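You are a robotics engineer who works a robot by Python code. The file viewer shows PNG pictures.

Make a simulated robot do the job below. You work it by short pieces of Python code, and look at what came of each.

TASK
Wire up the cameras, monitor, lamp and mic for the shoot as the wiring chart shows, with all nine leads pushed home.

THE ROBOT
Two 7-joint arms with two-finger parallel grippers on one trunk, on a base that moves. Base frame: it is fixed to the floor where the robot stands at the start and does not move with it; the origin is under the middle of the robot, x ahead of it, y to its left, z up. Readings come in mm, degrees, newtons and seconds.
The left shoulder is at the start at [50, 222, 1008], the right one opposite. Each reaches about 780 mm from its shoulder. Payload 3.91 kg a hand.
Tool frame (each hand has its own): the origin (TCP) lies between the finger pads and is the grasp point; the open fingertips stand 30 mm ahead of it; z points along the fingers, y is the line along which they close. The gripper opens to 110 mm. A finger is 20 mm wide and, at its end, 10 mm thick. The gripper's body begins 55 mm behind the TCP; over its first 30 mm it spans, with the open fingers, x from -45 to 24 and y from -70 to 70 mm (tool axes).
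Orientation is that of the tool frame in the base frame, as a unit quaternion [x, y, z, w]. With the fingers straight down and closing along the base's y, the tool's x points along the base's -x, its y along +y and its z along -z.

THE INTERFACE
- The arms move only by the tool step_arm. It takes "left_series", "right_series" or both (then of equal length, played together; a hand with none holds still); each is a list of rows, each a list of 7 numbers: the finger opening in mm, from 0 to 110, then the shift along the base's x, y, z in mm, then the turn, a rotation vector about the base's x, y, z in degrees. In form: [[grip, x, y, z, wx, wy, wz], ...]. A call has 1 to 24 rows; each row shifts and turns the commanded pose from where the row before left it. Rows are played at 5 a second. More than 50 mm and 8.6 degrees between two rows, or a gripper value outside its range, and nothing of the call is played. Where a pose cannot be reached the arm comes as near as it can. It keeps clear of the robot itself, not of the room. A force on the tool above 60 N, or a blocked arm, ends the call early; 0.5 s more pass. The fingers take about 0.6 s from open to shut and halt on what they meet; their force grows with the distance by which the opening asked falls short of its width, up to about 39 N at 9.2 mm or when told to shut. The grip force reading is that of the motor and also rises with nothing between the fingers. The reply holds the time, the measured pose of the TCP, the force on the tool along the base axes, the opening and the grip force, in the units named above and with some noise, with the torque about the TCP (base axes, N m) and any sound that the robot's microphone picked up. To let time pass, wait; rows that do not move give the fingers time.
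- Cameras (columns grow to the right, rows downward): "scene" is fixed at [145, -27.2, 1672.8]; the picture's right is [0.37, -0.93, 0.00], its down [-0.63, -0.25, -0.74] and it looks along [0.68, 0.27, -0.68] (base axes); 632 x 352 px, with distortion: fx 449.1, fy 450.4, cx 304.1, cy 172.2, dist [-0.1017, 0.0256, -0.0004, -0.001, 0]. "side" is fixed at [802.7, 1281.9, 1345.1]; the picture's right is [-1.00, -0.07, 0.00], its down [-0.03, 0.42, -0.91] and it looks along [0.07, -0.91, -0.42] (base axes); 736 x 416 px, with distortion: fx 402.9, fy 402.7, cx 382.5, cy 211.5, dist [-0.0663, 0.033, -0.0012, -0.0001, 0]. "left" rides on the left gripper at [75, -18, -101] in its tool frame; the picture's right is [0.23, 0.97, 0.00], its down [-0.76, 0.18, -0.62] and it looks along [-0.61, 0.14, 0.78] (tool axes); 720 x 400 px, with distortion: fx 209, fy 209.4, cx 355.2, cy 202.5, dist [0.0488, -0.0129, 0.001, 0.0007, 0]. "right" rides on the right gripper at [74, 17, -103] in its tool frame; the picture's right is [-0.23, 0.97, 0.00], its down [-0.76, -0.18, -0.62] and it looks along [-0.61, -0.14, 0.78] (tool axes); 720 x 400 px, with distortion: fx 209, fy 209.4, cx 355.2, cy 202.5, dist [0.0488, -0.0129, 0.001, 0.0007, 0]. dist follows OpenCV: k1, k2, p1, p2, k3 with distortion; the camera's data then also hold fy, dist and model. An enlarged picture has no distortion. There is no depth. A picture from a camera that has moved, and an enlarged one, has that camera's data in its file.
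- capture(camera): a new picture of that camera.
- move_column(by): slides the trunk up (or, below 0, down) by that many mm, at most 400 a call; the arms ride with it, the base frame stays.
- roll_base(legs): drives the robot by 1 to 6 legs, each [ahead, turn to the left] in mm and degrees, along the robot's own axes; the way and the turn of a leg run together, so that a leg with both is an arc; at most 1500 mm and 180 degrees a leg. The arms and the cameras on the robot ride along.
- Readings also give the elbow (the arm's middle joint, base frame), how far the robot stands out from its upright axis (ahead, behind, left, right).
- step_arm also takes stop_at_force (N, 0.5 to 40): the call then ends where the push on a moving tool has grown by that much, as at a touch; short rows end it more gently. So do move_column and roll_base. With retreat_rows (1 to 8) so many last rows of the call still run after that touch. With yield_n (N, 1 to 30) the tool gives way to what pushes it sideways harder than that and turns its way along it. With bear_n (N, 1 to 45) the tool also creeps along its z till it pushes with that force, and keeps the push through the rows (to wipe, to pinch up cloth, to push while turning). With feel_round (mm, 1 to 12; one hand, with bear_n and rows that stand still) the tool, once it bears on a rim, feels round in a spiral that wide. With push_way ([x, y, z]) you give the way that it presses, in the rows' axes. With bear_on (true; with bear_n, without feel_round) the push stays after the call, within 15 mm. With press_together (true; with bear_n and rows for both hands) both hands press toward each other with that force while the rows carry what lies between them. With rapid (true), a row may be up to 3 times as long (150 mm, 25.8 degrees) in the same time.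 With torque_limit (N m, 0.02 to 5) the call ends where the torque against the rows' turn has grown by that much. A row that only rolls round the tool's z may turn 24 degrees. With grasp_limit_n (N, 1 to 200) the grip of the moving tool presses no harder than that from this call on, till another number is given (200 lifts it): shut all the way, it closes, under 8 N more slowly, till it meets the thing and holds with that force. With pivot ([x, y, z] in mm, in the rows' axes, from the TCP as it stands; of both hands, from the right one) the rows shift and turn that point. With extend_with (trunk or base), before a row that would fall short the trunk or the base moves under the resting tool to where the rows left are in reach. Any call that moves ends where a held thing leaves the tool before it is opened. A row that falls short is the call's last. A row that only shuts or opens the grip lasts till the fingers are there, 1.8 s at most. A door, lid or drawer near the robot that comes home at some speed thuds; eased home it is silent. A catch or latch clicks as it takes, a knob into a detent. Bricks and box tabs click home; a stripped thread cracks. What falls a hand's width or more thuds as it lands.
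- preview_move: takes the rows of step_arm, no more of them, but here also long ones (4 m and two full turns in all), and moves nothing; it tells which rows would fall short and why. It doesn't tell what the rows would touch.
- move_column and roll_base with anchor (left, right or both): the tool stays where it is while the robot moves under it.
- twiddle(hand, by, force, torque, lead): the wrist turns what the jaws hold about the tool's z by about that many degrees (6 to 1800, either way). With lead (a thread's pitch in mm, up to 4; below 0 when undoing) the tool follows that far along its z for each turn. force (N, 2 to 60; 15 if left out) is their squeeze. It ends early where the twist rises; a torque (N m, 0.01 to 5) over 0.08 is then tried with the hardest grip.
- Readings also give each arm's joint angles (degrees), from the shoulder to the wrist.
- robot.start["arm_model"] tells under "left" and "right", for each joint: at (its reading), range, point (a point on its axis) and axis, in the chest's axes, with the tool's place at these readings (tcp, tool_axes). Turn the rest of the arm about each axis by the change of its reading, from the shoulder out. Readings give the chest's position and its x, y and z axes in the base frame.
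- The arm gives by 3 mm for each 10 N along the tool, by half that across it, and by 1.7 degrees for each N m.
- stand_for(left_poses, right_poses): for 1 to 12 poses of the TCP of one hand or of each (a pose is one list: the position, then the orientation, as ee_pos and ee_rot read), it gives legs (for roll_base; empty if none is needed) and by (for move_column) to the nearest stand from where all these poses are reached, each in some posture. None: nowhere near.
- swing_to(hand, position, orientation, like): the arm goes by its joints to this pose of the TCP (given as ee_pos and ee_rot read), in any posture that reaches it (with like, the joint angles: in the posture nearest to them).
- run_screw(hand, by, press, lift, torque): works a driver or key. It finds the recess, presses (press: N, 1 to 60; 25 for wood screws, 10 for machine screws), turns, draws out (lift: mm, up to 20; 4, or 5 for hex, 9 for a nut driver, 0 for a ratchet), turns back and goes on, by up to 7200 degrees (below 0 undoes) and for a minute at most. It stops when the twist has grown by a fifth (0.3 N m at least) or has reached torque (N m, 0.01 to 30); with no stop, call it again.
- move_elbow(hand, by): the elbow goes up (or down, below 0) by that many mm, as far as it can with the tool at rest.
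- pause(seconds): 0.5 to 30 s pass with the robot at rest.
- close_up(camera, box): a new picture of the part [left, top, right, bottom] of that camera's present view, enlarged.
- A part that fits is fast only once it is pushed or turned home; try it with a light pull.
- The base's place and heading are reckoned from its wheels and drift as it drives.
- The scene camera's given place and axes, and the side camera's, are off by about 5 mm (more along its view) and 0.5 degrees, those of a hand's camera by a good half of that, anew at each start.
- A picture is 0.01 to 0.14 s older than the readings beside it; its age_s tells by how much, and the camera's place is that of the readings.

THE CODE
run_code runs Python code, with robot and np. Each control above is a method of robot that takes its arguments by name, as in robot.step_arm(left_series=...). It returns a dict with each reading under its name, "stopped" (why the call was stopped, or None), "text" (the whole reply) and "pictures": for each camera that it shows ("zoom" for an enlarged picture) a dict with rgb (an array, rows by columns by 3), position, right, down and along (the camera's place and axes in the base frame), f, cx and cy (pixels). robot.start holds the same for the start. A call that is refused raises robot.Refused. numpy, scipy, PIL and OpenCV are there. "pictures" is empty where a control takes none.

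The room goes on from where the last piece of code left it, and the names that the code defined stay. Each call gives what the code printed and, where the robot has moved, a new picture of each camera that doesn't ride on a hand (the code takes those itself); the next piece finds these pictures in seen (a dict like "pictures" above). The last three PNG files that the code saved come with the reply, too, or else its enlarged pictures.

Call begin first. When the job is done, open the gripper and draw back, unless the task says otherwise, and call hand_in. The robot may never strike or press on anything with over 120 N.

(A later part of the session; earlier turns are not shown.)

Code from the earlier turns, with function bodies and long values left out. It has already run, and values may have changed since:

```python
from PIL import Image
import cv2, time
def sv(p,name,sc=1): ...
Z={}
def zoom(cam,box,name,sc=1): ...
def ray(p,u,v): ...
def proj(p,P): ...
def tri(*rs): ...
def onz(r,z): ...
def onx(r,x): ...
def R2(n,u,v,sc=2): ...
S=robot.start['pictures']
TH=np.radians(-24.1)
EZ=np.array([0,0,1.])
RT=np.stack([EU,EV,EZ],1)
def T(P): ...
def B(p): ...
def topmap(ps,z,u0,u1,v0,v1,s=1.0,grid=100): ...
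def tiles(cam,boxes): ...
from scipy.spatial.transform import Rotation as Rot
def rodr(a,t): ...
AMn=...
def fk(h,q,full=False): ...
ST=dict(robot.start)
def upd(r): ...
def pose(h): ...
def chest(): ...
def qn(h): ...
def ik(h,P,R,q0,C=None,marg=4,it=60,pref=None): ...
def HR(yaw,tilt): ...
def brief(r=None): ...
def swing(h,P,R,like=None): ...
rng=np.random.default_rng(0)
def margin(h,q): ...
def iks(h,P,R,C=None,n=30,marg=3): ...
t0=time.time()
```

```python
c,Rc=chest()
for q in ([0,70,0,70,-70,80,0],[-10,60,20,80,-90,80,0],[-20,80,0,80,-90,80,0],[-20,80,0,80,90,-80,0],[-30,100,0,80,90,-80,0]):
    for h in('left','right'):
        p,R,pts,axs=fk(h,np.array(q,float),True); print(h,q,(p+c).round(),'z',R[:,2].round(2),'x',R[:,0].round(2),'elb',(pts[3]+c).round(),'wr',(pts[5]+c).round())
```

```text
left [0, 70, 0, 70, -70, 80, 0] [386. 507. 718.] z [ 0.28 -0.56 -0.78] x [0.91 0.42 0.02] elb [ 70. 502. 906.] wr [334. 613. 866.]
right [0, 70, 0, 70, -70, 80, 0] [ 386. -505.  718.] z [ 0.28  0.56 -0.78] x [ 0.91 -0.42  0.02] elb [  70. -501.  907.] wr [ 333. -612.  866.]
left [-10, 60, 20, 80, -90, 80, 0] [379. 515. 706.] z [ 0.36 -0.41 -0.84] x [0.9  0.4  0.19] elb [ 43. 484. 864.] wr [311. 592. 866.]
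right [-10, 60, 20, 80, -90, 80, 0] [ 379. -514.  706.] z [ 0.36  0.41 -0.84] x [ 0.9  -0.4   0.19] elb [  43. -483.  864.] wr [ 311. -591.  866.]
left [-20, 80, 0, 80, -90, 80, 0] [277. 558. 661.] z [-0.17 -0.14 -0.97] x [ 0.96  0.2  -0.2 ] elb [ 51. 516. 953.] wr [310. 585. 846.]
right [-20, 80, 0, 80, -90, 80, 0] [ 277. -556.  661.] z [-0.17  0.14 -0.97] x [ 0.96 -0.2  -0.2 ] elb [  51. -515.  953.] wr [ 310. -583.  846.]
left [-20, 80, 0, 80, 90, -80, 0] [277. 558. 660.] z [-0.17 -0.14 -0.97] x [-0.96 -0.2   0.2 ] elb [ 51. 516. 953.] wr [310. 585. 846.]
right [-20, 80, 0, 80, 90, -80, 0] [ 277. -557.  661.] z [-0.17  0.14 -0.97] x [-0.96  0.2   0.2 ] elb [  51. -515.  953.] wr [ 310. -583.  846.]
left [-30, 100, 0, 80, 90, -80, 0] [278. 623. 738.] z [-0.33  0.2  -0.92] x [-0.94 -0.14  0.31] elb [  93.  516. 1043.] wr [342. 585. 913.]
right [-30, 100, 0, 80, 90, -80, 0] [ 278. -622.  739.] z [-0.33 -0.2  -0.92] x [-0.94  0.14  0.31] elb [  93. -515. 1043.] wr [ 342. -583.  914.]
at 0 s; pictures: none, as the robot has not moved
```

```python
for px in((990,505),(1440,618)): 
    P=onz(R2('a',*px),0); print('cab',P,T(P))
# wall shelf front lower edge
for px in((410,3),(632,92),(520,48)):
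    o,d=ray(S['scene'],*px); print([T(o+d*t) for t in (600,700,800,900)])
for px in((125,17),(433,22),(280,20)):
    o,d=ray(S['side'],*px); print([T(o+d*t) for t in (700,900,1100,1300,1500)])
print('chart TL',T(tri(ray(S['scene'],305,39),ray(S['side'],205,151))[0]),'TR',T(tri(ray(S['scene'],424,98),ray(S['side'],320,118))[0]))
for h,s in(('left',1),('right',-1)):
    o=iks(h,[170,680*s,950],HR(180,0),n=40)
    for m,q,pts in o:
        if pts[3][0]<150: print(h,round(m),q.round(),pts[3].round())
```

```text
cab [ -21.9 -999.8    0. ] [ 388.3 -921.6    0. ]
cab [-1028.9  -514.6     0. ] [-729.1 -889.9    0. ]
[array([ 616.4,  333.5, 1456.3]), array([ 695.2,  383.4, 1420.2]), array([ 774. ,  433.3, 1384.1]), array([ 852.8,  483.1, 1348.1])]
[array([ 686.1,   72.7, 1419.6]), array([ 776.5,   79.1, 1377.4]), array([ 867. ,   85.5, 1335.2]), array([ 957.4,   91.8, 1293. ])]
[array([ 665.4,  201.7, 1428.8]), array([ 752.4,  229.6, 1388.1]), array([ 839.4,  257.5, 1347.4]), array([ 926.4,  285.3, 1306.8])]
[array([ 808.5, 1136.5, 1364. ]), array([ 979.7, 1033.3, 1369.4]), array([1150.9,  930. , 1374.8]), array([1322.1,  826.7, 1380.2]), array([1493.3,  723.5, 1385.6])]
[array([ 469.7,  848.2, 1355.7]), array([ 544.1,  662.6, 1358.8]), array([ 618.5,  477. , 1361.8]), array([ 692.9,  291.4, 1364.8]), array([ 767.3,  105.8, 1367.9])]
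[array([ 672.9,  973.7, 1359. ]), array([ 805.4,  823.9, 1363. ]), array([ 937.8,  674.1, 1366.9]), array([1070.3,  524.3, 1370.9]), array([1202.8,  374.5, 1374.9])]
chart TL [ 992.2  905.5 1084.3] TR [ 977.3  482.4 1086.3]
left 24 [ 41. 123. -53.  74. -65.  91. 140.] [ -39.  482. 1127.]
left 22 [ 36. 125. -53.  74. 120. -87. -42.] [ -34.  475. 1143.]
left 20 [ 32. 127. -54.  74. -57.  85. 137.] [ -29.  471. 1154.]
left 20 [ 31. 127. -54.  74. -55.  84. 136.] [ -26.  469. 1159.]
left 13 [ 16. 134. -59.  74. 142. -75. -52.] [   7.  449. 1198.]
left 13 [ 15. 134. -59.  74. -37.  75. 127.] [   9.  448. 1200.]
left 8 [  3. 139. -64.  74. -21.  70. 118.] [  47.  432. 1221.]
left 8 [  2. 139. -65.  74. -20.  70. 117.] [  50.  431. 1222.]
left 6 [ -1. 141. -66.  74. -14.  69. 114.] [  63.  426. 1226.]
left 6 [164.  35. 106.  74.   7.  68. 101.] [ 118.  411. 1230.]
left 5 [  75.  112.  -57.   74.   90. -110.  -36.] [ -39.  506. 1043.]
left 4 [  78.  111.  -58.   74.   89. -111.  -36.] [ -37.  507. 1038.]
left 3 [-11. 144. -72.  74.  -0.  68. 105.] [ 100.  415. 1231.]
left 3 [ 79. 111. -59.  74. -92. 112. 144.] [ -36.  507. 1035.]
left 3 [  80.  110.  -59.   74.   87. -112.  -36.] [ -35.  508. 1033.]
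right 21 [ 33. 126. -54.  74. 122. -86. -43.] [ -29. -471. 1151.]
right 21 [ 33. 126. -54.  74. -57.  86. 137.] [ -29. -471. 1152.]
right 19 [ 29. 128. -54.  74. 126. -83. -45.] [ -23. -467. 1162.]
right 19 [ 29. 128. -54.  74. 127. -83. -45.] [ -23. -467. 1162.]
right 19 [ 50. 119. -52.  74. -73.  96. 142.] [ -43. -489. 1102.]
right 13 [ 15. 134. -59.  74. -37.  75. 127.] [  10. -447. 1199.]
right 7 [  72.  112.  -56.   74.   92. -108.  -36.] [ -40. -503. 1050.]
right 6 [ 74. 112. -57.  74. -89. 109. 144.] [ -38. -504. 1045.]
right 5 [165.  36. 106.  74.   6.  68. 101.] [ 115. -411. 1229.]
right 4 [166.  36. 107.  74.   5.  68. 102.] [ 112. -412. 1230.]
right 3 [-14. 144. -73.  74.   4.  68. 102.] [ 110. -412. 1230.]
right 3 [  80.  110.  -59.   74.   87. -112.  -36.] [ -35. -507. 1033.]
right 3 [ 80. 110. -59.  74. -93. 112. 144.] [ -35. -507. 1033.]
at 0 s; pictures: none, as the robot has not moved
```

```python
r=swing('left',[170,680,970],HR(180,0),[36,125,-53,74,120,-87,-42]); brief(r)
r=swing('right',[170,-680,970],HR(180,0),[36,125,-53,74,-60,88,138]); brief(r)
r=upd(robot.move_column(by=110)); brief(r); print(ST['chest axes'])
r=upd(robot.move_column(by=110)); brief(r); print(ST['chest axes'])
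```

```text
l: [168.4 680.1 968.6] F[-0.2 -0.8  0.4] gap 110.0 q[ 38 124 -50  72 117 -92 -42]
r: [ 324.5 -107.2  969.1] F[0.3 0.2 0.1] gap 109.9 q[105  36 -75 119 -67 105 -93]
base [-0.0, -0.4, -0.0] out [371.0, 293.0, 750.0, 447.0] chest [-0.3, 0.5, 1008.3] t=1.6
l: [168.9 679.4 970.5] F[ 0.4  0.4 -0.8] gap 110.0 q[ 37 125 -50  72 118 -92 -42]
r: [ 168.9 -680.5  970. ] F[0.3 0.  0.7] gap 109.9 q[ 32 127 -51  72 -57  89 137]
base [-0.0, -0.4, -0.0] out [293.0, 293.0, 750.0, 750.0] chest [0.2, -0.0, 1007.0] t=6.7
l: [ 170.   679.9 1078.5] F[-0.8 -0.2  0. ] gap 110.0 q[ 37 124 -50  72 118 -92 -42]
r: [ 170.8 -678.3 1078.8] F[-0.7 -0.8 -0.8] gap 109.9 q[ 33 126 -50  72 -58  89 137]
base [-0.0, -0.4, -0.0] out [293.0, 293.0, 750.0, 750.0] chest [0.0, 0.6, 1117.9] t=8.6
[[1.0, 0.0, -0.0001], [0.0, 1.0, 0.0], [0.0001, 0.0, 1.0]]
l: [ 169.6  680.2 1189.7] F[ 0.   0.  -0.1] gap 110.0 q[ 37 125 -49  72 118 -92 -42]
r: [ 170.2 -680.1 1189.6] F[ 0.5 -0.4 -0.1] gap 109.9 q[ 33 126 -50  72 -58  90 137]
base [-0.0, -0.4, -0.0] out [293.0, 293.0, 750.0, 750.0] chest [0.1, -0.8, 1226.8] t=10.5
[[1.0, 0.0, -0.0002], [0.0, 1.0, 0.0], [0.0002, 0.0, 1.0]]
at 10 s; pictures: scene, side
```

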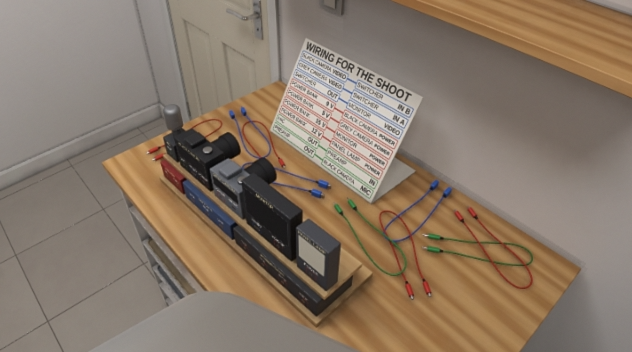

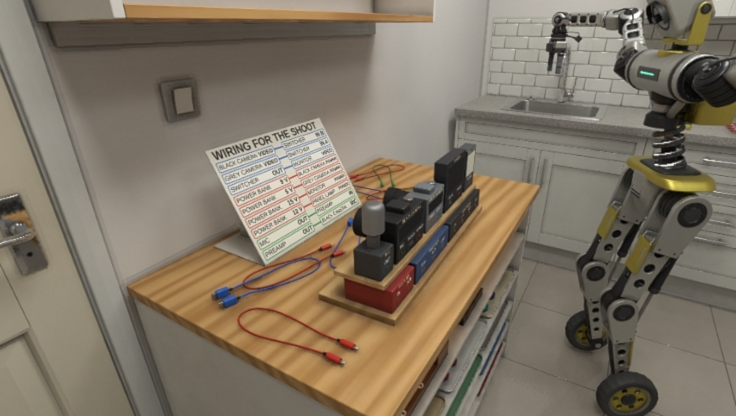

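```python
for h,s in(('left',1),('right',-1)):
    o=iks(h,[470,300*s,1130],HR(0,45),n=40)
    for m,q,pts in o[:8]: print(h,round(m),q.round(),pts[3].round())
```

```text
left 17 [ 127.   75. -122.  127. -119.   60.   60.] [ 132.  504. 1275.]
left 17 [  95.   77.  -88.  127. -120.   67.   56.] [ 136.  507. 1236.]
left 17 [  86.   77.  -77.  127. -121.   69.   55.] [ 138.  506. 1225.]
left 17 [  82.   76.  -73.  127. -121.   70.   54.] [ 139.  506. 1220.]
left 17 [  73.   76.  -63.  127. -122.   72.   53.] [ 140.  505. 1209.]
left 17 [  69.   75.  -59.  127. -122.   73.   52.] [ 141.  505. 1204.]
left 17 [  53.   71.  -40.  127. -124.   78.   49.] [ 147.  499. 1174.]
left 17 [  53.   71.  -40.  127. -124.   78.   49.] [ 147.  499. 1174.]
right 17 [  59.   73.  -47.  127.   56.  -76. -130.] [ 146. -503. 1186.]
right 17 [  80.   76.  -70.  127.   58.  -71. -126.] [ 140. -507. 1217.]
right 17 [  76.   76.  -67.  127. -122.   71.   54.] [ 141. -507. 1213.]
right 17 [  81.   76.  -72.  127. -122.   70.   54.] [ 140. -507. 1219.]
right 17 [  88.   76.  -79.  127. -121.   69.   55.] [ 139. -508. 1227.]
right 17 [  47.   67.  -32.  127.   54.  -82. -134.] [ 152. -493. 1153.]
right 17 [  92.   77.  -83.  127. -121.   68.   56.] [ 138. -508. 1231.]
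right 17 [  89.   77.  -81.  127.   59.  -69. -125.] [ 139. -508. 1229.]
at 10 s; pictures: none, as the robot has not moved
```

```python
QH=[60,73,-47,127,-123,76,51]
r=swing('left',[470,300,1150],HR(0,45),QH); brief(r)
r=swing('right',[470,-300,1150],HR(0,45),QH); brief(r)
def wrap(a): return (a+180)%360-180
T0=np.zeros(3); TH0=TH; RT0=RT.copy()
def T(P): return ((np.array(P,float)-T0)@RT).round(1)
def B(p): return np.array(p,float)@RT.T+T0
def stance():
    x,y,hd=ST['robot x, y, heading']; p=T([x,y,0]); return p[0],p[1],round(wrap(hd-np.degrees(TH)),1)
def roll(legs,**kw):
    r=upd(robot.roll_base(legs=[[float(a),float(b)] for a,b in legs],**kw))
    if r['stopped']: print('ROLL STOPPED',r['stopped'])
    return r
u,v,hd=stance(); tu,tv=10,500
a=np.degrees(np.arctan2(tv-v,tu-u)); d=np.hypot(tv-v,tu-u)
r=roll([[0,wrap(a-hd)],[d,0],[0,-a]]); print(r['text']); print(stance())
```

```text
l: [ 470.1  299.6 1150.9] F[-0.1  0.1  0.3] gap 110.0 q[  60   71  -44  126 -121   80   49]
r: [ 170.6 -679.5 1191.5] F[-0.4  1.  -0.6] gap 109.9 q[ 33 126 -51  72 -59  89 137]
base [-0.0, -0.4, -0.0] out [498.0, 293.0, 570.0, 750.0] chest [-0.8, 0.6, 1230.6] t=16.9
l: [ 470.2  299.5 1150.8] F[0.5 0.2 1.3] gap 110.0 q[  60   71  -44  126 -121   80   48]
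r: [ 470.8 -300.1 1149.6] F[-0.4 -0.1 -0.4] gap 109.9 q[  59   71  -43  126 -122   81   48]
base [-0.0, -0.4, -0.0] out [499.0, 293.0, 570.0, 569.0] chest [-0.7, 0.6, 1230.3] t=19.4
clock: 29.1
left_ee_pos: [759.3, 568.4, 1150.7]
left_ee_rot: [0.906, -0.183, 0.373, 0.076]
left_contact_force: [-0.6, 0.8, 0.5]
left_moment: [0.02, 0.01, 0.02]
left_finger_gap: 110.0
left_grip_force: 0.2
left_joint angles: [60.3, 71.3, -44.2, 125.9, -121.2, 79.6, 48.5]
left_elbow: [543.7, 876.1, 1188.8]
right_ee_pos: [524.9, 15.0, 1150.5]
right_ee_rot: [0.906, -0.185, 0.374, 0.077]
right_contact_force: [1.2, -0.3, -0.2]
right_moment: [0.02, 0.02, 0.01]
right_finger_gap: 109.9
right_grip_force: 0.0
right_joint angles: [58.9, 70.9, -42.7, 126.1, -121.7, 80.2, 48.4]
right_elbow: [154.9, -44.7, 1187.7]
trunk travel left (down, up): [-472.0, 11.0]
robot x, y, heading: [209.7, 475.8, -23.1]
stands out: [499.0, 293.0, 570.0, 569.0]
chest position: [209.4, 474.6, 1230.1]
chest axes: [[0.9212, -0.3891, 0.0], [0.3891, 0.9212, -0.0001], [0.0, 0.0001, 1.0]]
(np.float64(-2.9), np.float64(520.0), np.float64(1.0))
at 29 s; pictures: scene, side
```

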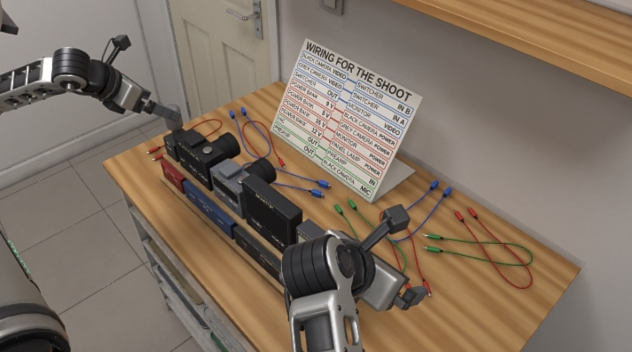

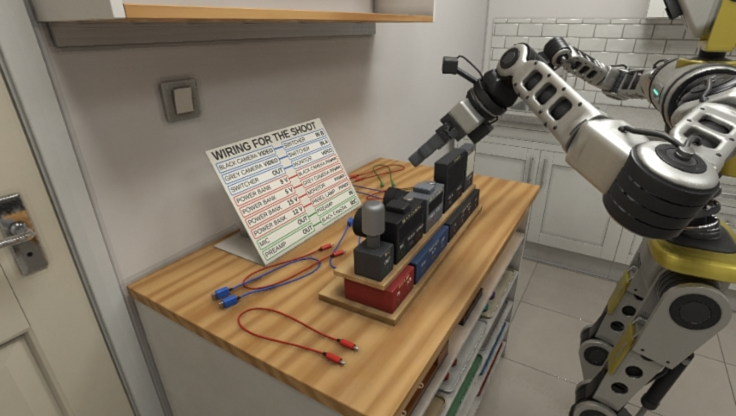

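```python
def cap(h):
    r=robot.capture(camera=h); upd(r); return r['pictures'][h]
p=zoom('side',[400,35,560,175],'a',2)
im=Image.open('a.png').convert('RGB'); A=np.array(im)
P,R=pose('left')
for z in(-190,-150,-100,-55,0,30):
    for x in(-45,0,24,75):
        q=(proj(p,P+R@[x,0,z])+.5)*2; cv2.circle(A,tuple(int(a) for a in q),3,(255,0,0) if x else (0,255,0),-1)
Image.fromarray(A).save('a.png')
pl=cap('left'); pr=cap('right'); sv(pl,'b.png',1.5); sv(pr,'c.png',1.5)
```

```text
at 29 s; pictures: a.png, b.png, c.png
```

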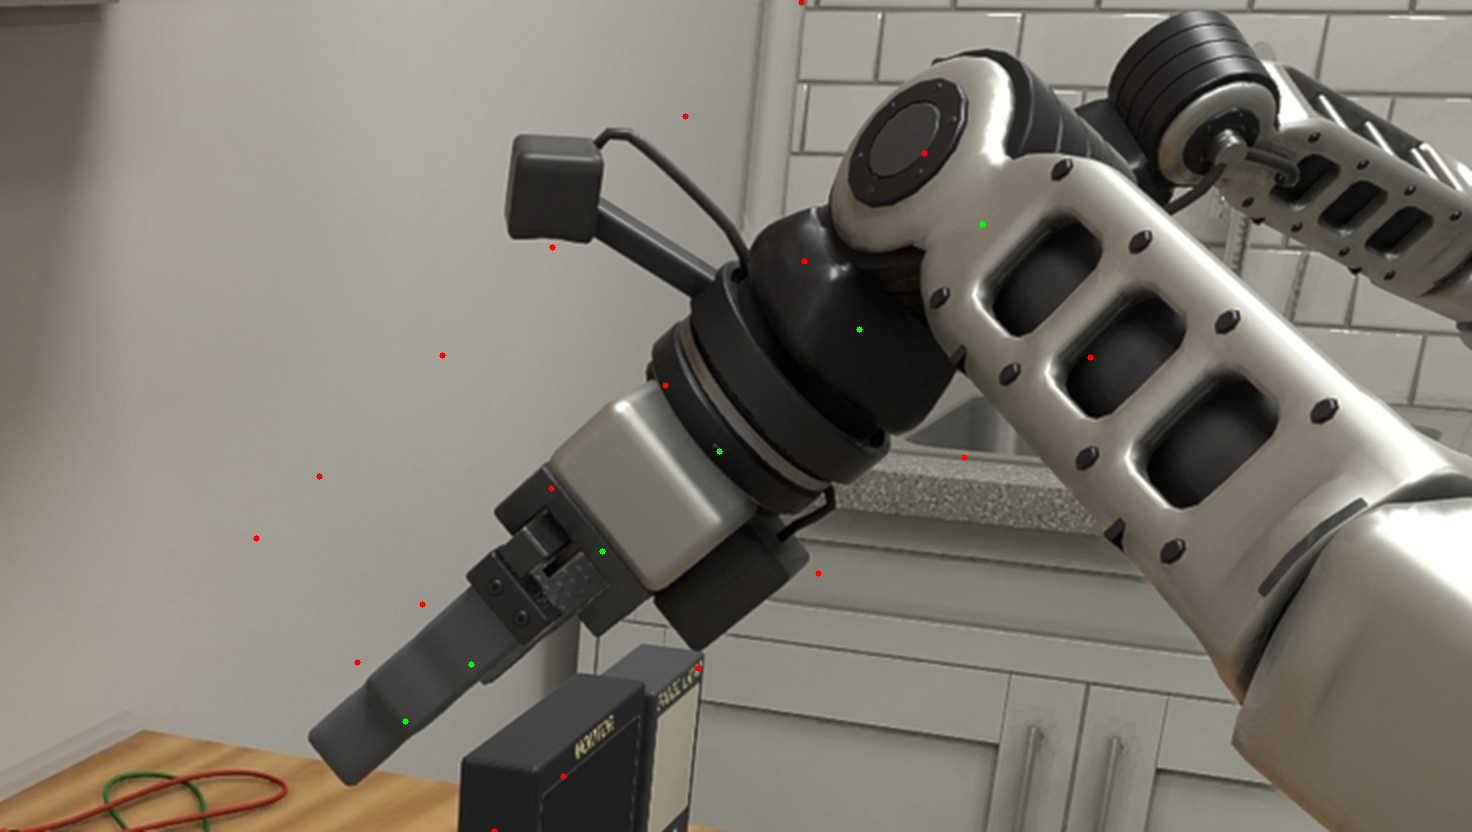

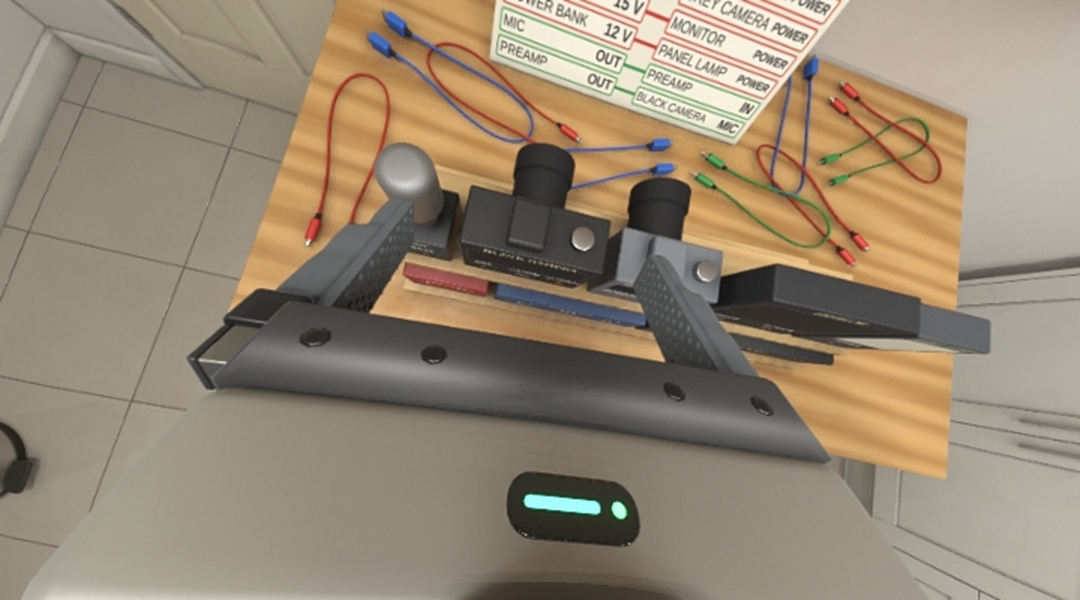

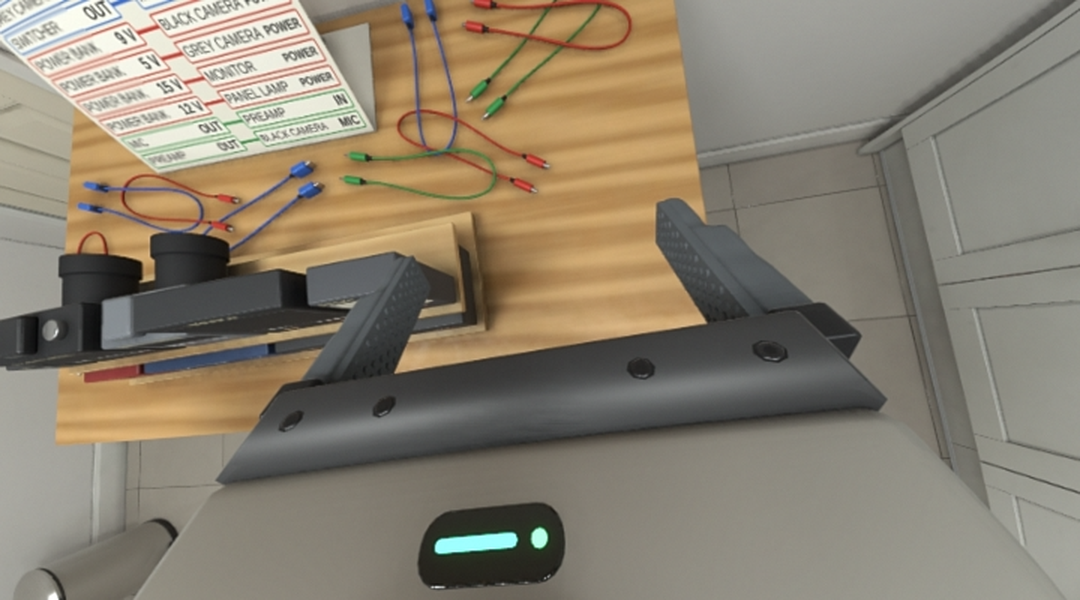

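```python
GRIP={'left':110.,'right':110.}
def tp(h):
    P,R=pose(h); return (P-T0)@RT, RT.T@R
def rows_for(h,P,R,n,grip=None,frm=None):
    P0,R0=frm if frm is not None else pose(h)
    d=(np.array(P)-P0)/n; w=np.degrees(Rot.from_matrix(R@R0.T).as_rotvec())/n
    g=GRIP[h] if grip is None else grip
    return [[float(g)]+[float(a) for a in d]+[float(a) for a in w] for _ in range(n)]
def step(**kw):
    r=upd(robot.step_arm(**kw))
    for h in('left','right'):
        if h+'_series' in kw: GRIP[h]=kw[h+'_series'][-1][0]
    if r['stopped']: print('STOPPED:',r['stopped'])
    for l in r['text'].split('\n'):
        if not any(l.startswith(k) for k in('clock','left_','right_','trunk travel','robot x','stands out','chest ','stopped','at ')) and l.strip(): print('  >',l)
    return r
def mv2(tg,sp=35,ang=7,check=True,**kw):
    """tg: {hand:(p_table,R_table or None[,grip])}"""
    G={}; n=1
    for h,t in tg.items():
        P0,R0=pose(h); P=B(t[0]) if t[0] is not None else P0; R=RT@t[1] if t[1] is not None else R0
        G[h]=(P,R,t[2] if len(t)>2 else None)
        n=max(n,int(np.ceil(np.linalg.norm(P-P0)/sp)),int(np.ceil(np.degrees(np.linalg.norm(Rot.from_matrix(R@R0.T).as_rotvec()))/ang)))
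    rows={h+'_series':rows_for(h,G[h][0],G[h][1],n,G[h][2]) for h in G}
    if check:
        m=min(n,24); pv=robot.preview_move(**{h+'_series':rows_for(h,G[h][0],G[h][1],m,G[h][2]) for h in G})
        if not pv_ok(pv): raise RuntimeError('preview: '+pv['text'])
    for i in range(0,n,24):
        r=step(**{k:v[i:i+24] for k,v in rows.items()},**kw)
        if r['stopped']: break
    if not r['stopped']:
        for h in G:
            e=np.linalg.norm(pose(h)[0]-G[h][0])
            if e>4: print('WARN',h,'off by',round(e,1))
    return r
def mv(h,p,R=None,grip=None,**kw): return mv2({h:(p,R,grip)},**kw)
pv=robot.preview_move(left_series=rows_for('left',B([420,800,1000]),RT@HR(0,70),8)); print(pv)
pv=robot.preview_move(left_series=rows_for('left',B([920,800,1000]),RT@HR(0,70),8)); print(pv)
def best(h,p,R,C=None,n=25):
    o=iks(h,B(p),RT@R,C,n=n); o=[a for a in o if a[1][5]>0]; 
    return (round(o[0][0]),o[0][1].round(),T(o[0][2][3])) if o else None
for v in(450,600,750,900):
    for t in(45,70): print(v,t,best('left',[420,v,960],HR(0,t)))
```

```text
{'stopped': None, 'text': 'left hand would fall short: row 6 (row 6: joint 5 at its end (1 is at the shoulder); short by 15.0 mm and 2.0 degrees; another posture of the arm reaches the last pose; with extend_with the robot looks for a place from which the rows are in reach)', 'left hand would fall short': 'row 6 (row 6: joint 5 at its end (1 is at the shoulder); short by 15.0 mm and 2.0 degrees; another posture of the arm reaches the last pose; with extend_with the robot looks for a place from which the rows are in reach)', 'pictures': {}}
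{'stopped': None, 'text': 'left hand would fall short: row 6, 7, 8 (row 6: the arm is stretched; short by 20.0 mm and 1.0 degrees; no clear posture reaches the last pose from here; it does with the base 200.0 mm ahead and 0.0 to the left; with extend_with the robot looks for a place from which the rows are in reach)', 'left hand would fall short': 'row 6, 7, 8 (row 6: the arm is stretched; short by 20.0 mm and 1.0 degrees; no clear posture reaches the last pose from here; it does with the base 200.0 mm ahead and 0.0 to the left; with extend_with the robot looks for a place from which the rows are in reach)', 'pictures': {}}
450 45 (18, array([  81.,   -2., -109.,  101., -146.,   88.,  112.]), array([ 336. ,  721.2, 1179.6]))
450 70 (22, array([ 31.,   1., -79., 100., 142.,  89.,  76.]), array([200. , 731.6, 976.8]))
600 45 (15, array([ 102.,   17., -132.,  124., -148.,   73.,  128.]), array([ 326.9,  819.2, 1277.6]))
600 70 (22, array([ -2.,  12., -42., 122., 139.,  61.,  49.]), array([ 44.5, 791.3, 935.9]))
750 45 None
750 70 (12, array([ 42.,  64., -88., 130., 152.,  67., 100.]), array([ 137.7, 1002.2, 1119.5]))
900 45 (22, array([ -14.,   50.,    9.,  122., -142.,   60.,   20.]), array([  10.9,  970.4, 1040.9]))
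900 70 (17, array([  -5.,   -6.,   38.,  120., -136.,   58.,  -45.]), array([ 33.5, 722.4, 932.5]))
at 29 s; pictures: scene, side
```

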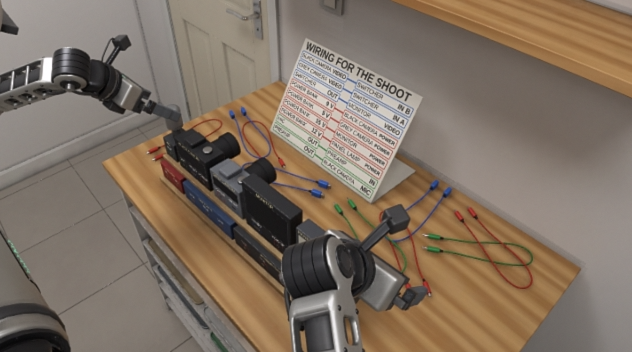

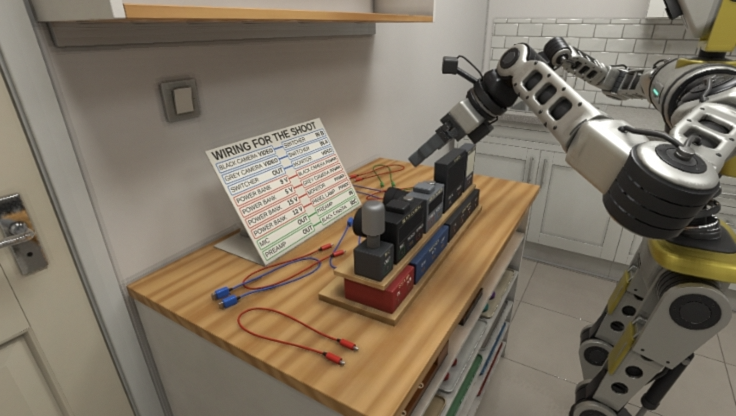

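```python
def pv_ok(pv): return 'would fall short' not in pv['text']
C0=(np.zeros(3),np.eye(3))
def mbest(P,R,h='left',C=C0,seeds=([60,73,-47,127,-123,76,51],[20,45,-10,100,-110,70,30],[110,70,-100,100,-110,60,70],[40,20,-40,90,-100,80,60])):
    b=(-1,None,None)
    for s in seeds:
        q,e,er,pts=ik(h,P,R,s,C,marg=2,it=35,pref=True)
        if e<2 and er<1 and q[5]>0 and q[4]<0:
            m=margin(h,q).min()
            if m>b[0]: b=(m,q,pts)
    return b
t0=time.time()
ys=(-100,0,100,200,300,400,500,600)
for dz in(-250,-150,-50):
    print('dz',dz,'y=',ys)
    for x in(400,450,500,550,600,650,700):
        print('  x',x,' '.join('%4d'%mbest([x,y,dz],HR(0,45))[0] for y in ys))
print(time.time()-t0)
```

```text
dz -250 y= (-100, 0, 100, 200, 300, 400, 500, 600)
  x 400   15   17    6    2    8   18   34   46
  x 450   18   17    9    6   12   26   42   55
  x 500   18   18   12   11   16   31   52   66
  x 550   16   20   15   15   21   35   63   52
  x 600   12   24   19   20   27   42   62   30
  x 650    2   26   25   26   34   51   44   -1
  x 700   -1   16   34   36   46   42   -1   -1
dz -150 y= (-100, 0, 100, 200, 300, 400, 500, 600)
  x 400   16   19    6   -1    2   13   29   44
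  x 450   18   28   16   10   12   22   38   51
  x 500   19   34   26   21   23   32   47   63
  x 550   18   34   30   30   35   43   59   58
  x 600   14   33   33   33   39   51   65   39
  x 650    7   29   37   38   44   56   50   -1
  x 700   -1   20   38   44   51   49   12   -1
dz -50 y= (-100, 0, 100, 200, 300, 400, 500, 600)
  x 400   18   22    9    2    5   15   32   43
  x 450   19   30   18   13   15   24   40   53
  x 500   19   33   29   23   25   34   50   52
  x 550   18   36   38   35   37   46   54   53
  x 600   13   33   43   45   49   53   55   35
  x 650    5   28   45   49   53   56   47   -1
  x 700   -1   18   37   50   57   45   -1   -1
10.287332773208618
at 29 s; pictures: none, as the robot has not moved
```

```python
def goto(tu,tv,th,back_ok=True):
    u,v,hd=stance(); d=np.hypot(tv-v,tu-u); legs=[]
    if d>12:
        a=np.degrees(np.arctan2(tv-v,tu-u))
        c1=abs(wrap(a-hd))+abs(wrap(th-a)); c2=abs(wrap(a+180-hd))+abs(wrap(th-a-180))
        if back_ok and c2<c1: a=wrap(a+180); d=-d
        if abs(wrap(a-hd))>1: legs.append([0,wrap(a-hd)])
        legs.append([d,0]); roll(legs); legs=[]
        hd=stance()[2]
    if abs(wrap(th-hd))>1: roll([[0,wrap(th-hd)]])
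    print('stance',np.round(stance(),1))
def trunk(z,**kw):
    by=z-ST['chest position'][2]
    if abs(by)>3:
        r=upd(robot.move_column(by=float(by),**kw))
        if r['stopped']: print('TRUNK STOPPED',r['stopped'])
goto(-130,620,0)
trunk(1080); brief()
print(tp('left')[0],tp('right')[0])
```

```text
stance [-131.8  621.9    0.9]
l: [ 685.8  710.3 1000.6] F[ 0.3  0.4 -1. ] gap 110.0 q[  60   71  -44  126 -121   80   48]
r: [ 447.5  160.5 1000.7] F[-0.3 -0.3  0.1] gap 109.9 q[  59   71  -42  126 -122   80   48]
base [133.6, 621.5, -23.2] out [499.0, 293.0, 570.0, 569.0] chest [134.3, 622.1, 1080.7] t=37.2
[ 335.98455274  928.41914582 1000.6       ] [ 342.95625542  329.23776647 1000.7       ]
at 37 s; pictures: scene, side
```

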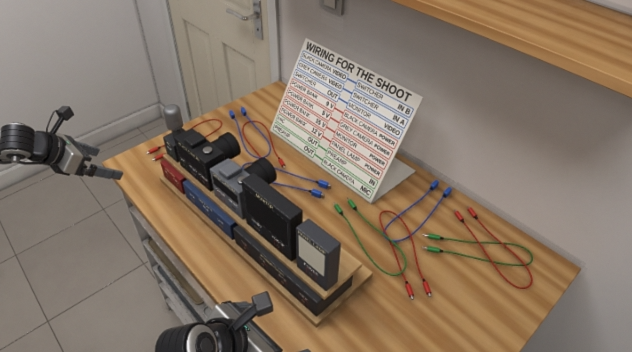

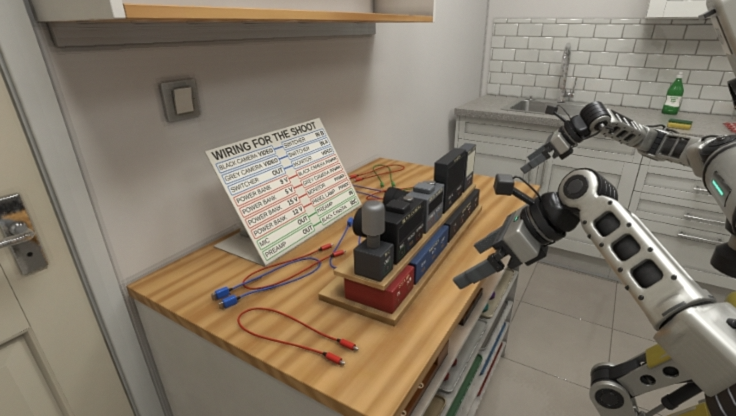

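```python
trunk(1010)
mv2({'left':([420,830,890],HR(0,70)),'right':([420,480,890],HR(0,70))}); brief()
def hz(h,box,name=None,sc=2):
    r=robot.close_up(camera=h,box=[float(b) for b in box]); p=r['pictures']['zoom']; upd(r)
    p['hand']=h; p['tcp']=pose(h)
    if name: Z[name]=p; sv(p,name+'.png',sc)
    return p
hz('left',[150,30,570,250],'a'); hz('right',[150,30,570,250],'b')
```

```text
Traceback (most recent call last):
  File "code18", line 3, in <module>
    mv2({'left':([420,830,890],HR(0,70)),'right':([420,480,890],HR(0,70))}); brief()
    ~~~^^^^^^^^^^^^^^^^^^^^^^^^^^^^^^^^^^^^^^^^^^^^^^^^^^^^^^^^^^^^^^^^^^^^
  File "code15", line 28, in mv2
    if not pv_ok(pv): raise RuntimeError('preview: '+pv['text'])
                      ^^^^^^^^^^^^^^^^^^^^^^^^^^^^^^^^^^^^^^^^^^
RuntimeError: preview: left hand would fall short: row 5 (row 5: joint 5 at its end (1 is at the shoulder); short by 16.0 mm and 3.0 degrees; another posture of the arm reaches the last pose; with extend_with the robot looks for a place from which the rows are in reach)
at 39 s; pictures: scene, side
```

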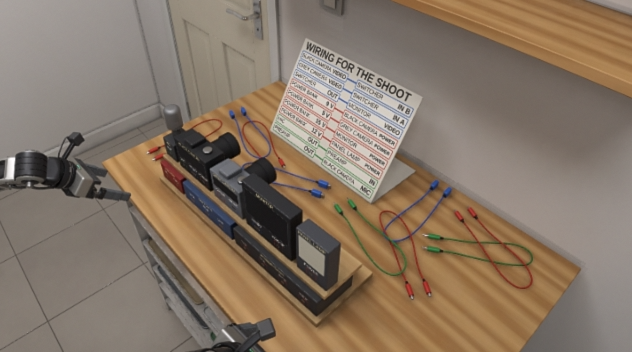

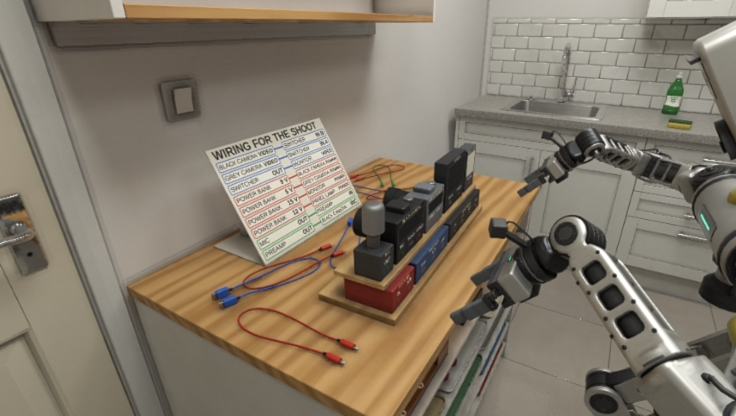

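```python
def hz(h,box,name=None,sc=2):
    r=robot.close_up(camera=h,box=[float(b) for b in box]); p=r['pictures']['zoom']; upd(r)
    p['hand']=h; p['tcp']=pose(h)
    if name: Z[name]=p; sv(p,name+'.png',sc)
    return p
mv2({'left':([400,840,885],HR(0,55)),'right':([400,470,885],HR(0,55))}); brief()
hz('left',[150,0,570,230],'a'); hz('right',[150,0,570,230],'b')
```

```text
> left joints allow a turn about the tool's z of: [280.0, -140.0]
  > right joints allow a turn about the tool's z of: [120.0, -290.0]
l: [707.5 602.6 885. ] F[-0.9  0.1  0.1] gap 110.0 q[  58   51  -54  120 -149   78   57]
r: [557.5 264.9 885.6] F[ 0.   0.4 -0.6] gap 109.9 q[  60   41  -58  119 -155   86   62]
base [133.6, 621.5, -23.2] out [565.0, 293.0, 513.0, 475.0] chest [134.7, 622.2, 1007.1] t=40.1
at 40 s; pictures: scene, side, a.png, b.png
```

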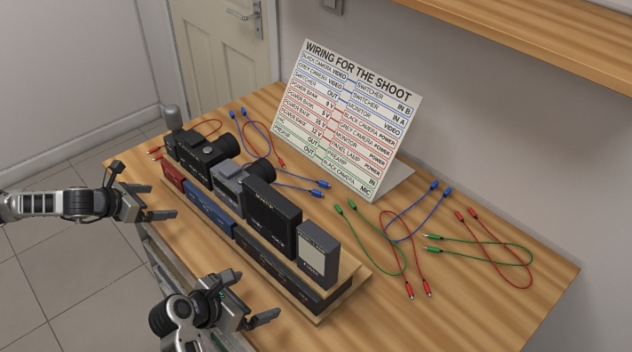

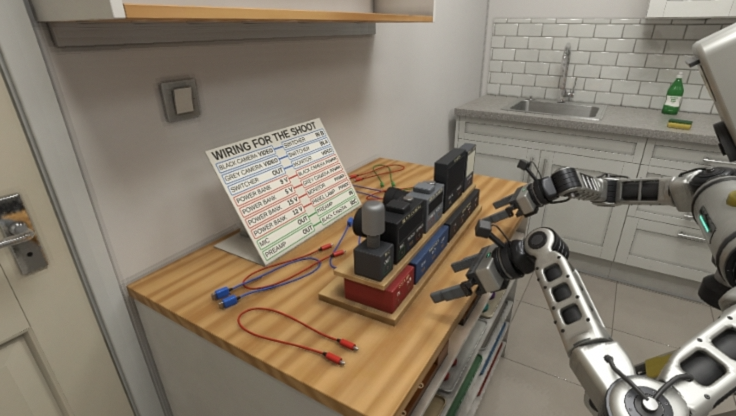

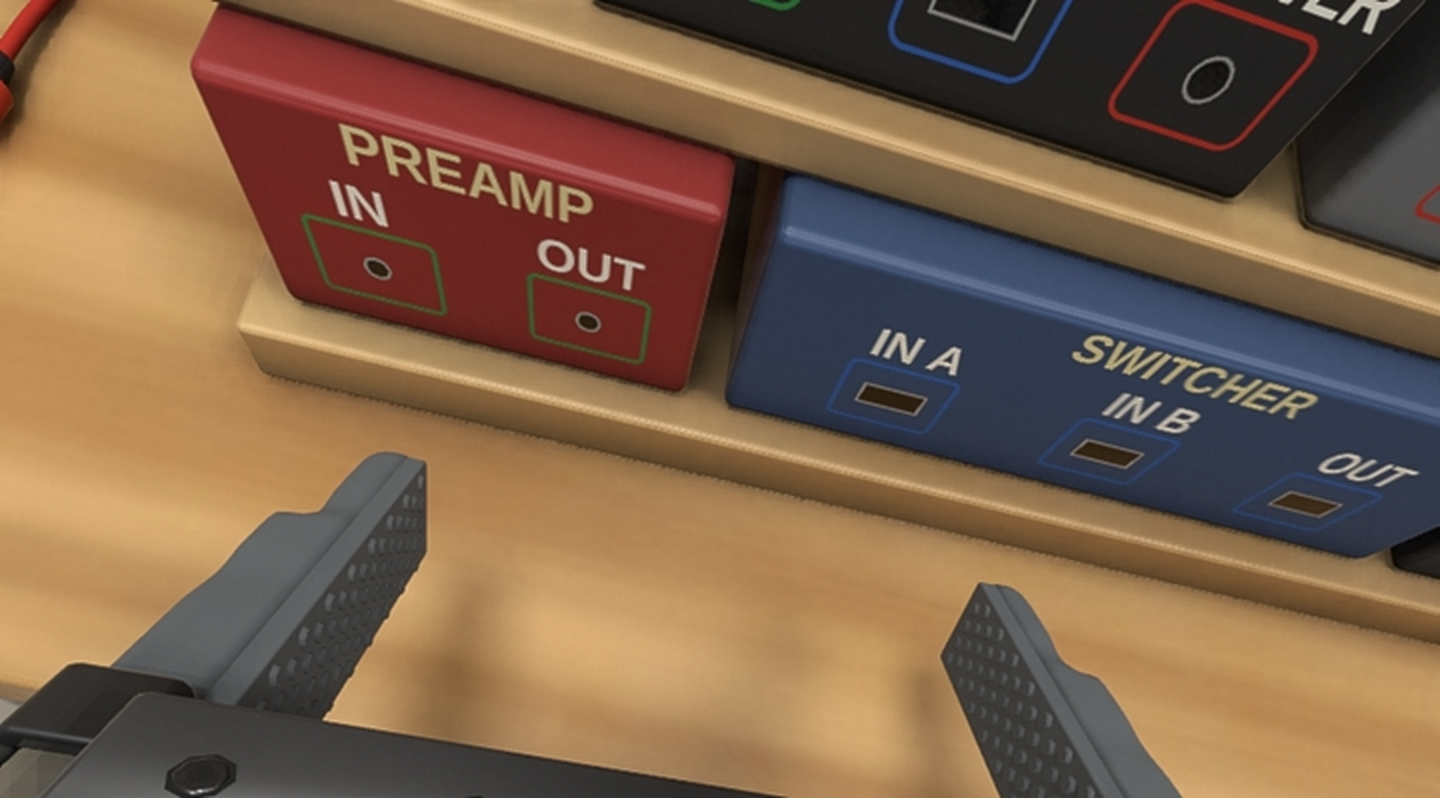

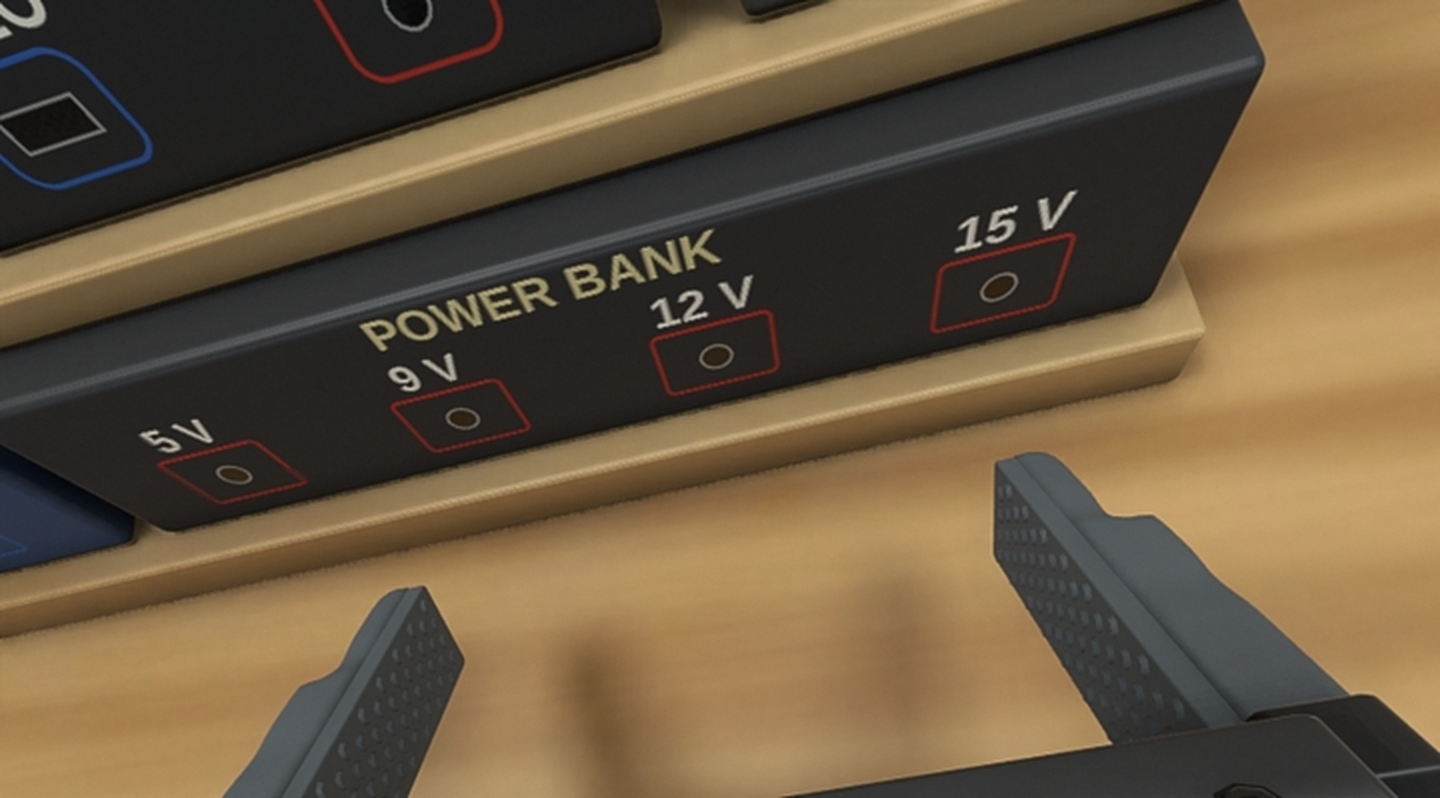

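```python
SOCK={'mic_out':[512,914,924.5,'g'],'bc_mic':[512,850,924.5,'g'],'bc_vid':[512,806,924.5,'b'],'bc_pow':[512,762,924.5,'r'],'gc_pow':[512,693,924.5,'r'],'gc_vid':[512,643,924.5,'b'],'mon_vid':[512,560,924.5,'b'],'mon_pow':[512,490,924.5,'r'],'lamp':[512,392,924.5,'r'],
'pre_in':[487,915,857,'g'],'pre_out':[487,868,857,'g'],'inA':[487,792,857,'b'],'inB':[487,732,857,'b'],'sw_out':[487,672,857,'b'],'5V':[487,583,857,'r'],'9V':[487,520,857,'r'],'12V':[487,456,857,'r'],'15V':[487,392,857,'r']}
def face(ps,u,v0,v1,z0,z1,s=4.):
    if isinstance(ps,dict): ps=[ps]
    H=int(round((z1-z0)*s))+1; W=int(round((v1-v0)*s))+1
    Zz,V=np.meshgrid(z1-np.arange(H)/s,v1-np.arange(W)/s,indexing='ij')
    P=B(np.stack([np.full(V.size,u),V.ravel(),Zz.ravel()],1))
    out=np.zeros((H,W,3),np.uint8)
    for p in ps:
        q=proj(p,P).reshape(H,W,2).astype(np.float32); h,w=p['rgb'].shape[:2]
        m=(q[...,0]>=0)&(q[...,0]<w-1)&(q[...,1]>=0)&(q[...,1]<h-1)
        im=cv2.remap(p['rgb'],q[...,0],q[...,1],cv2.INTER_CUBIC); out[m]=im[m]
    return out
def views(h):
    return [hz(h,b) for b in([20,0,320,167],[400,0,700,167],[210,0,510,167])]
VW=[]
def shoot():
    for h in('left','right'): VW.append((h,views(h)))
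mv2({'left':([400,850,960],HR(0,55)),'right':([400,450,960],HR(0,55))}); shoot()
a=face(VW[0][1],512,640,980,890,970,4); b=face(VW[1][1],512,320,660,890,970,4)
c=face(VW[0][1],487,640,980,825,905,4); d=face(VW[1][1],487,320,660,825,905,4)
Image.fromarray(np.vstack([a,b,c,d])).save('a.png')
```

```text
> left joints allow a turn about the tool's z of: [240.0, -150.0]
  > right joints allow a turn about the tool's z of: [140.0, -270.0]
at 41 s; pictures: scene, side, a.png
```

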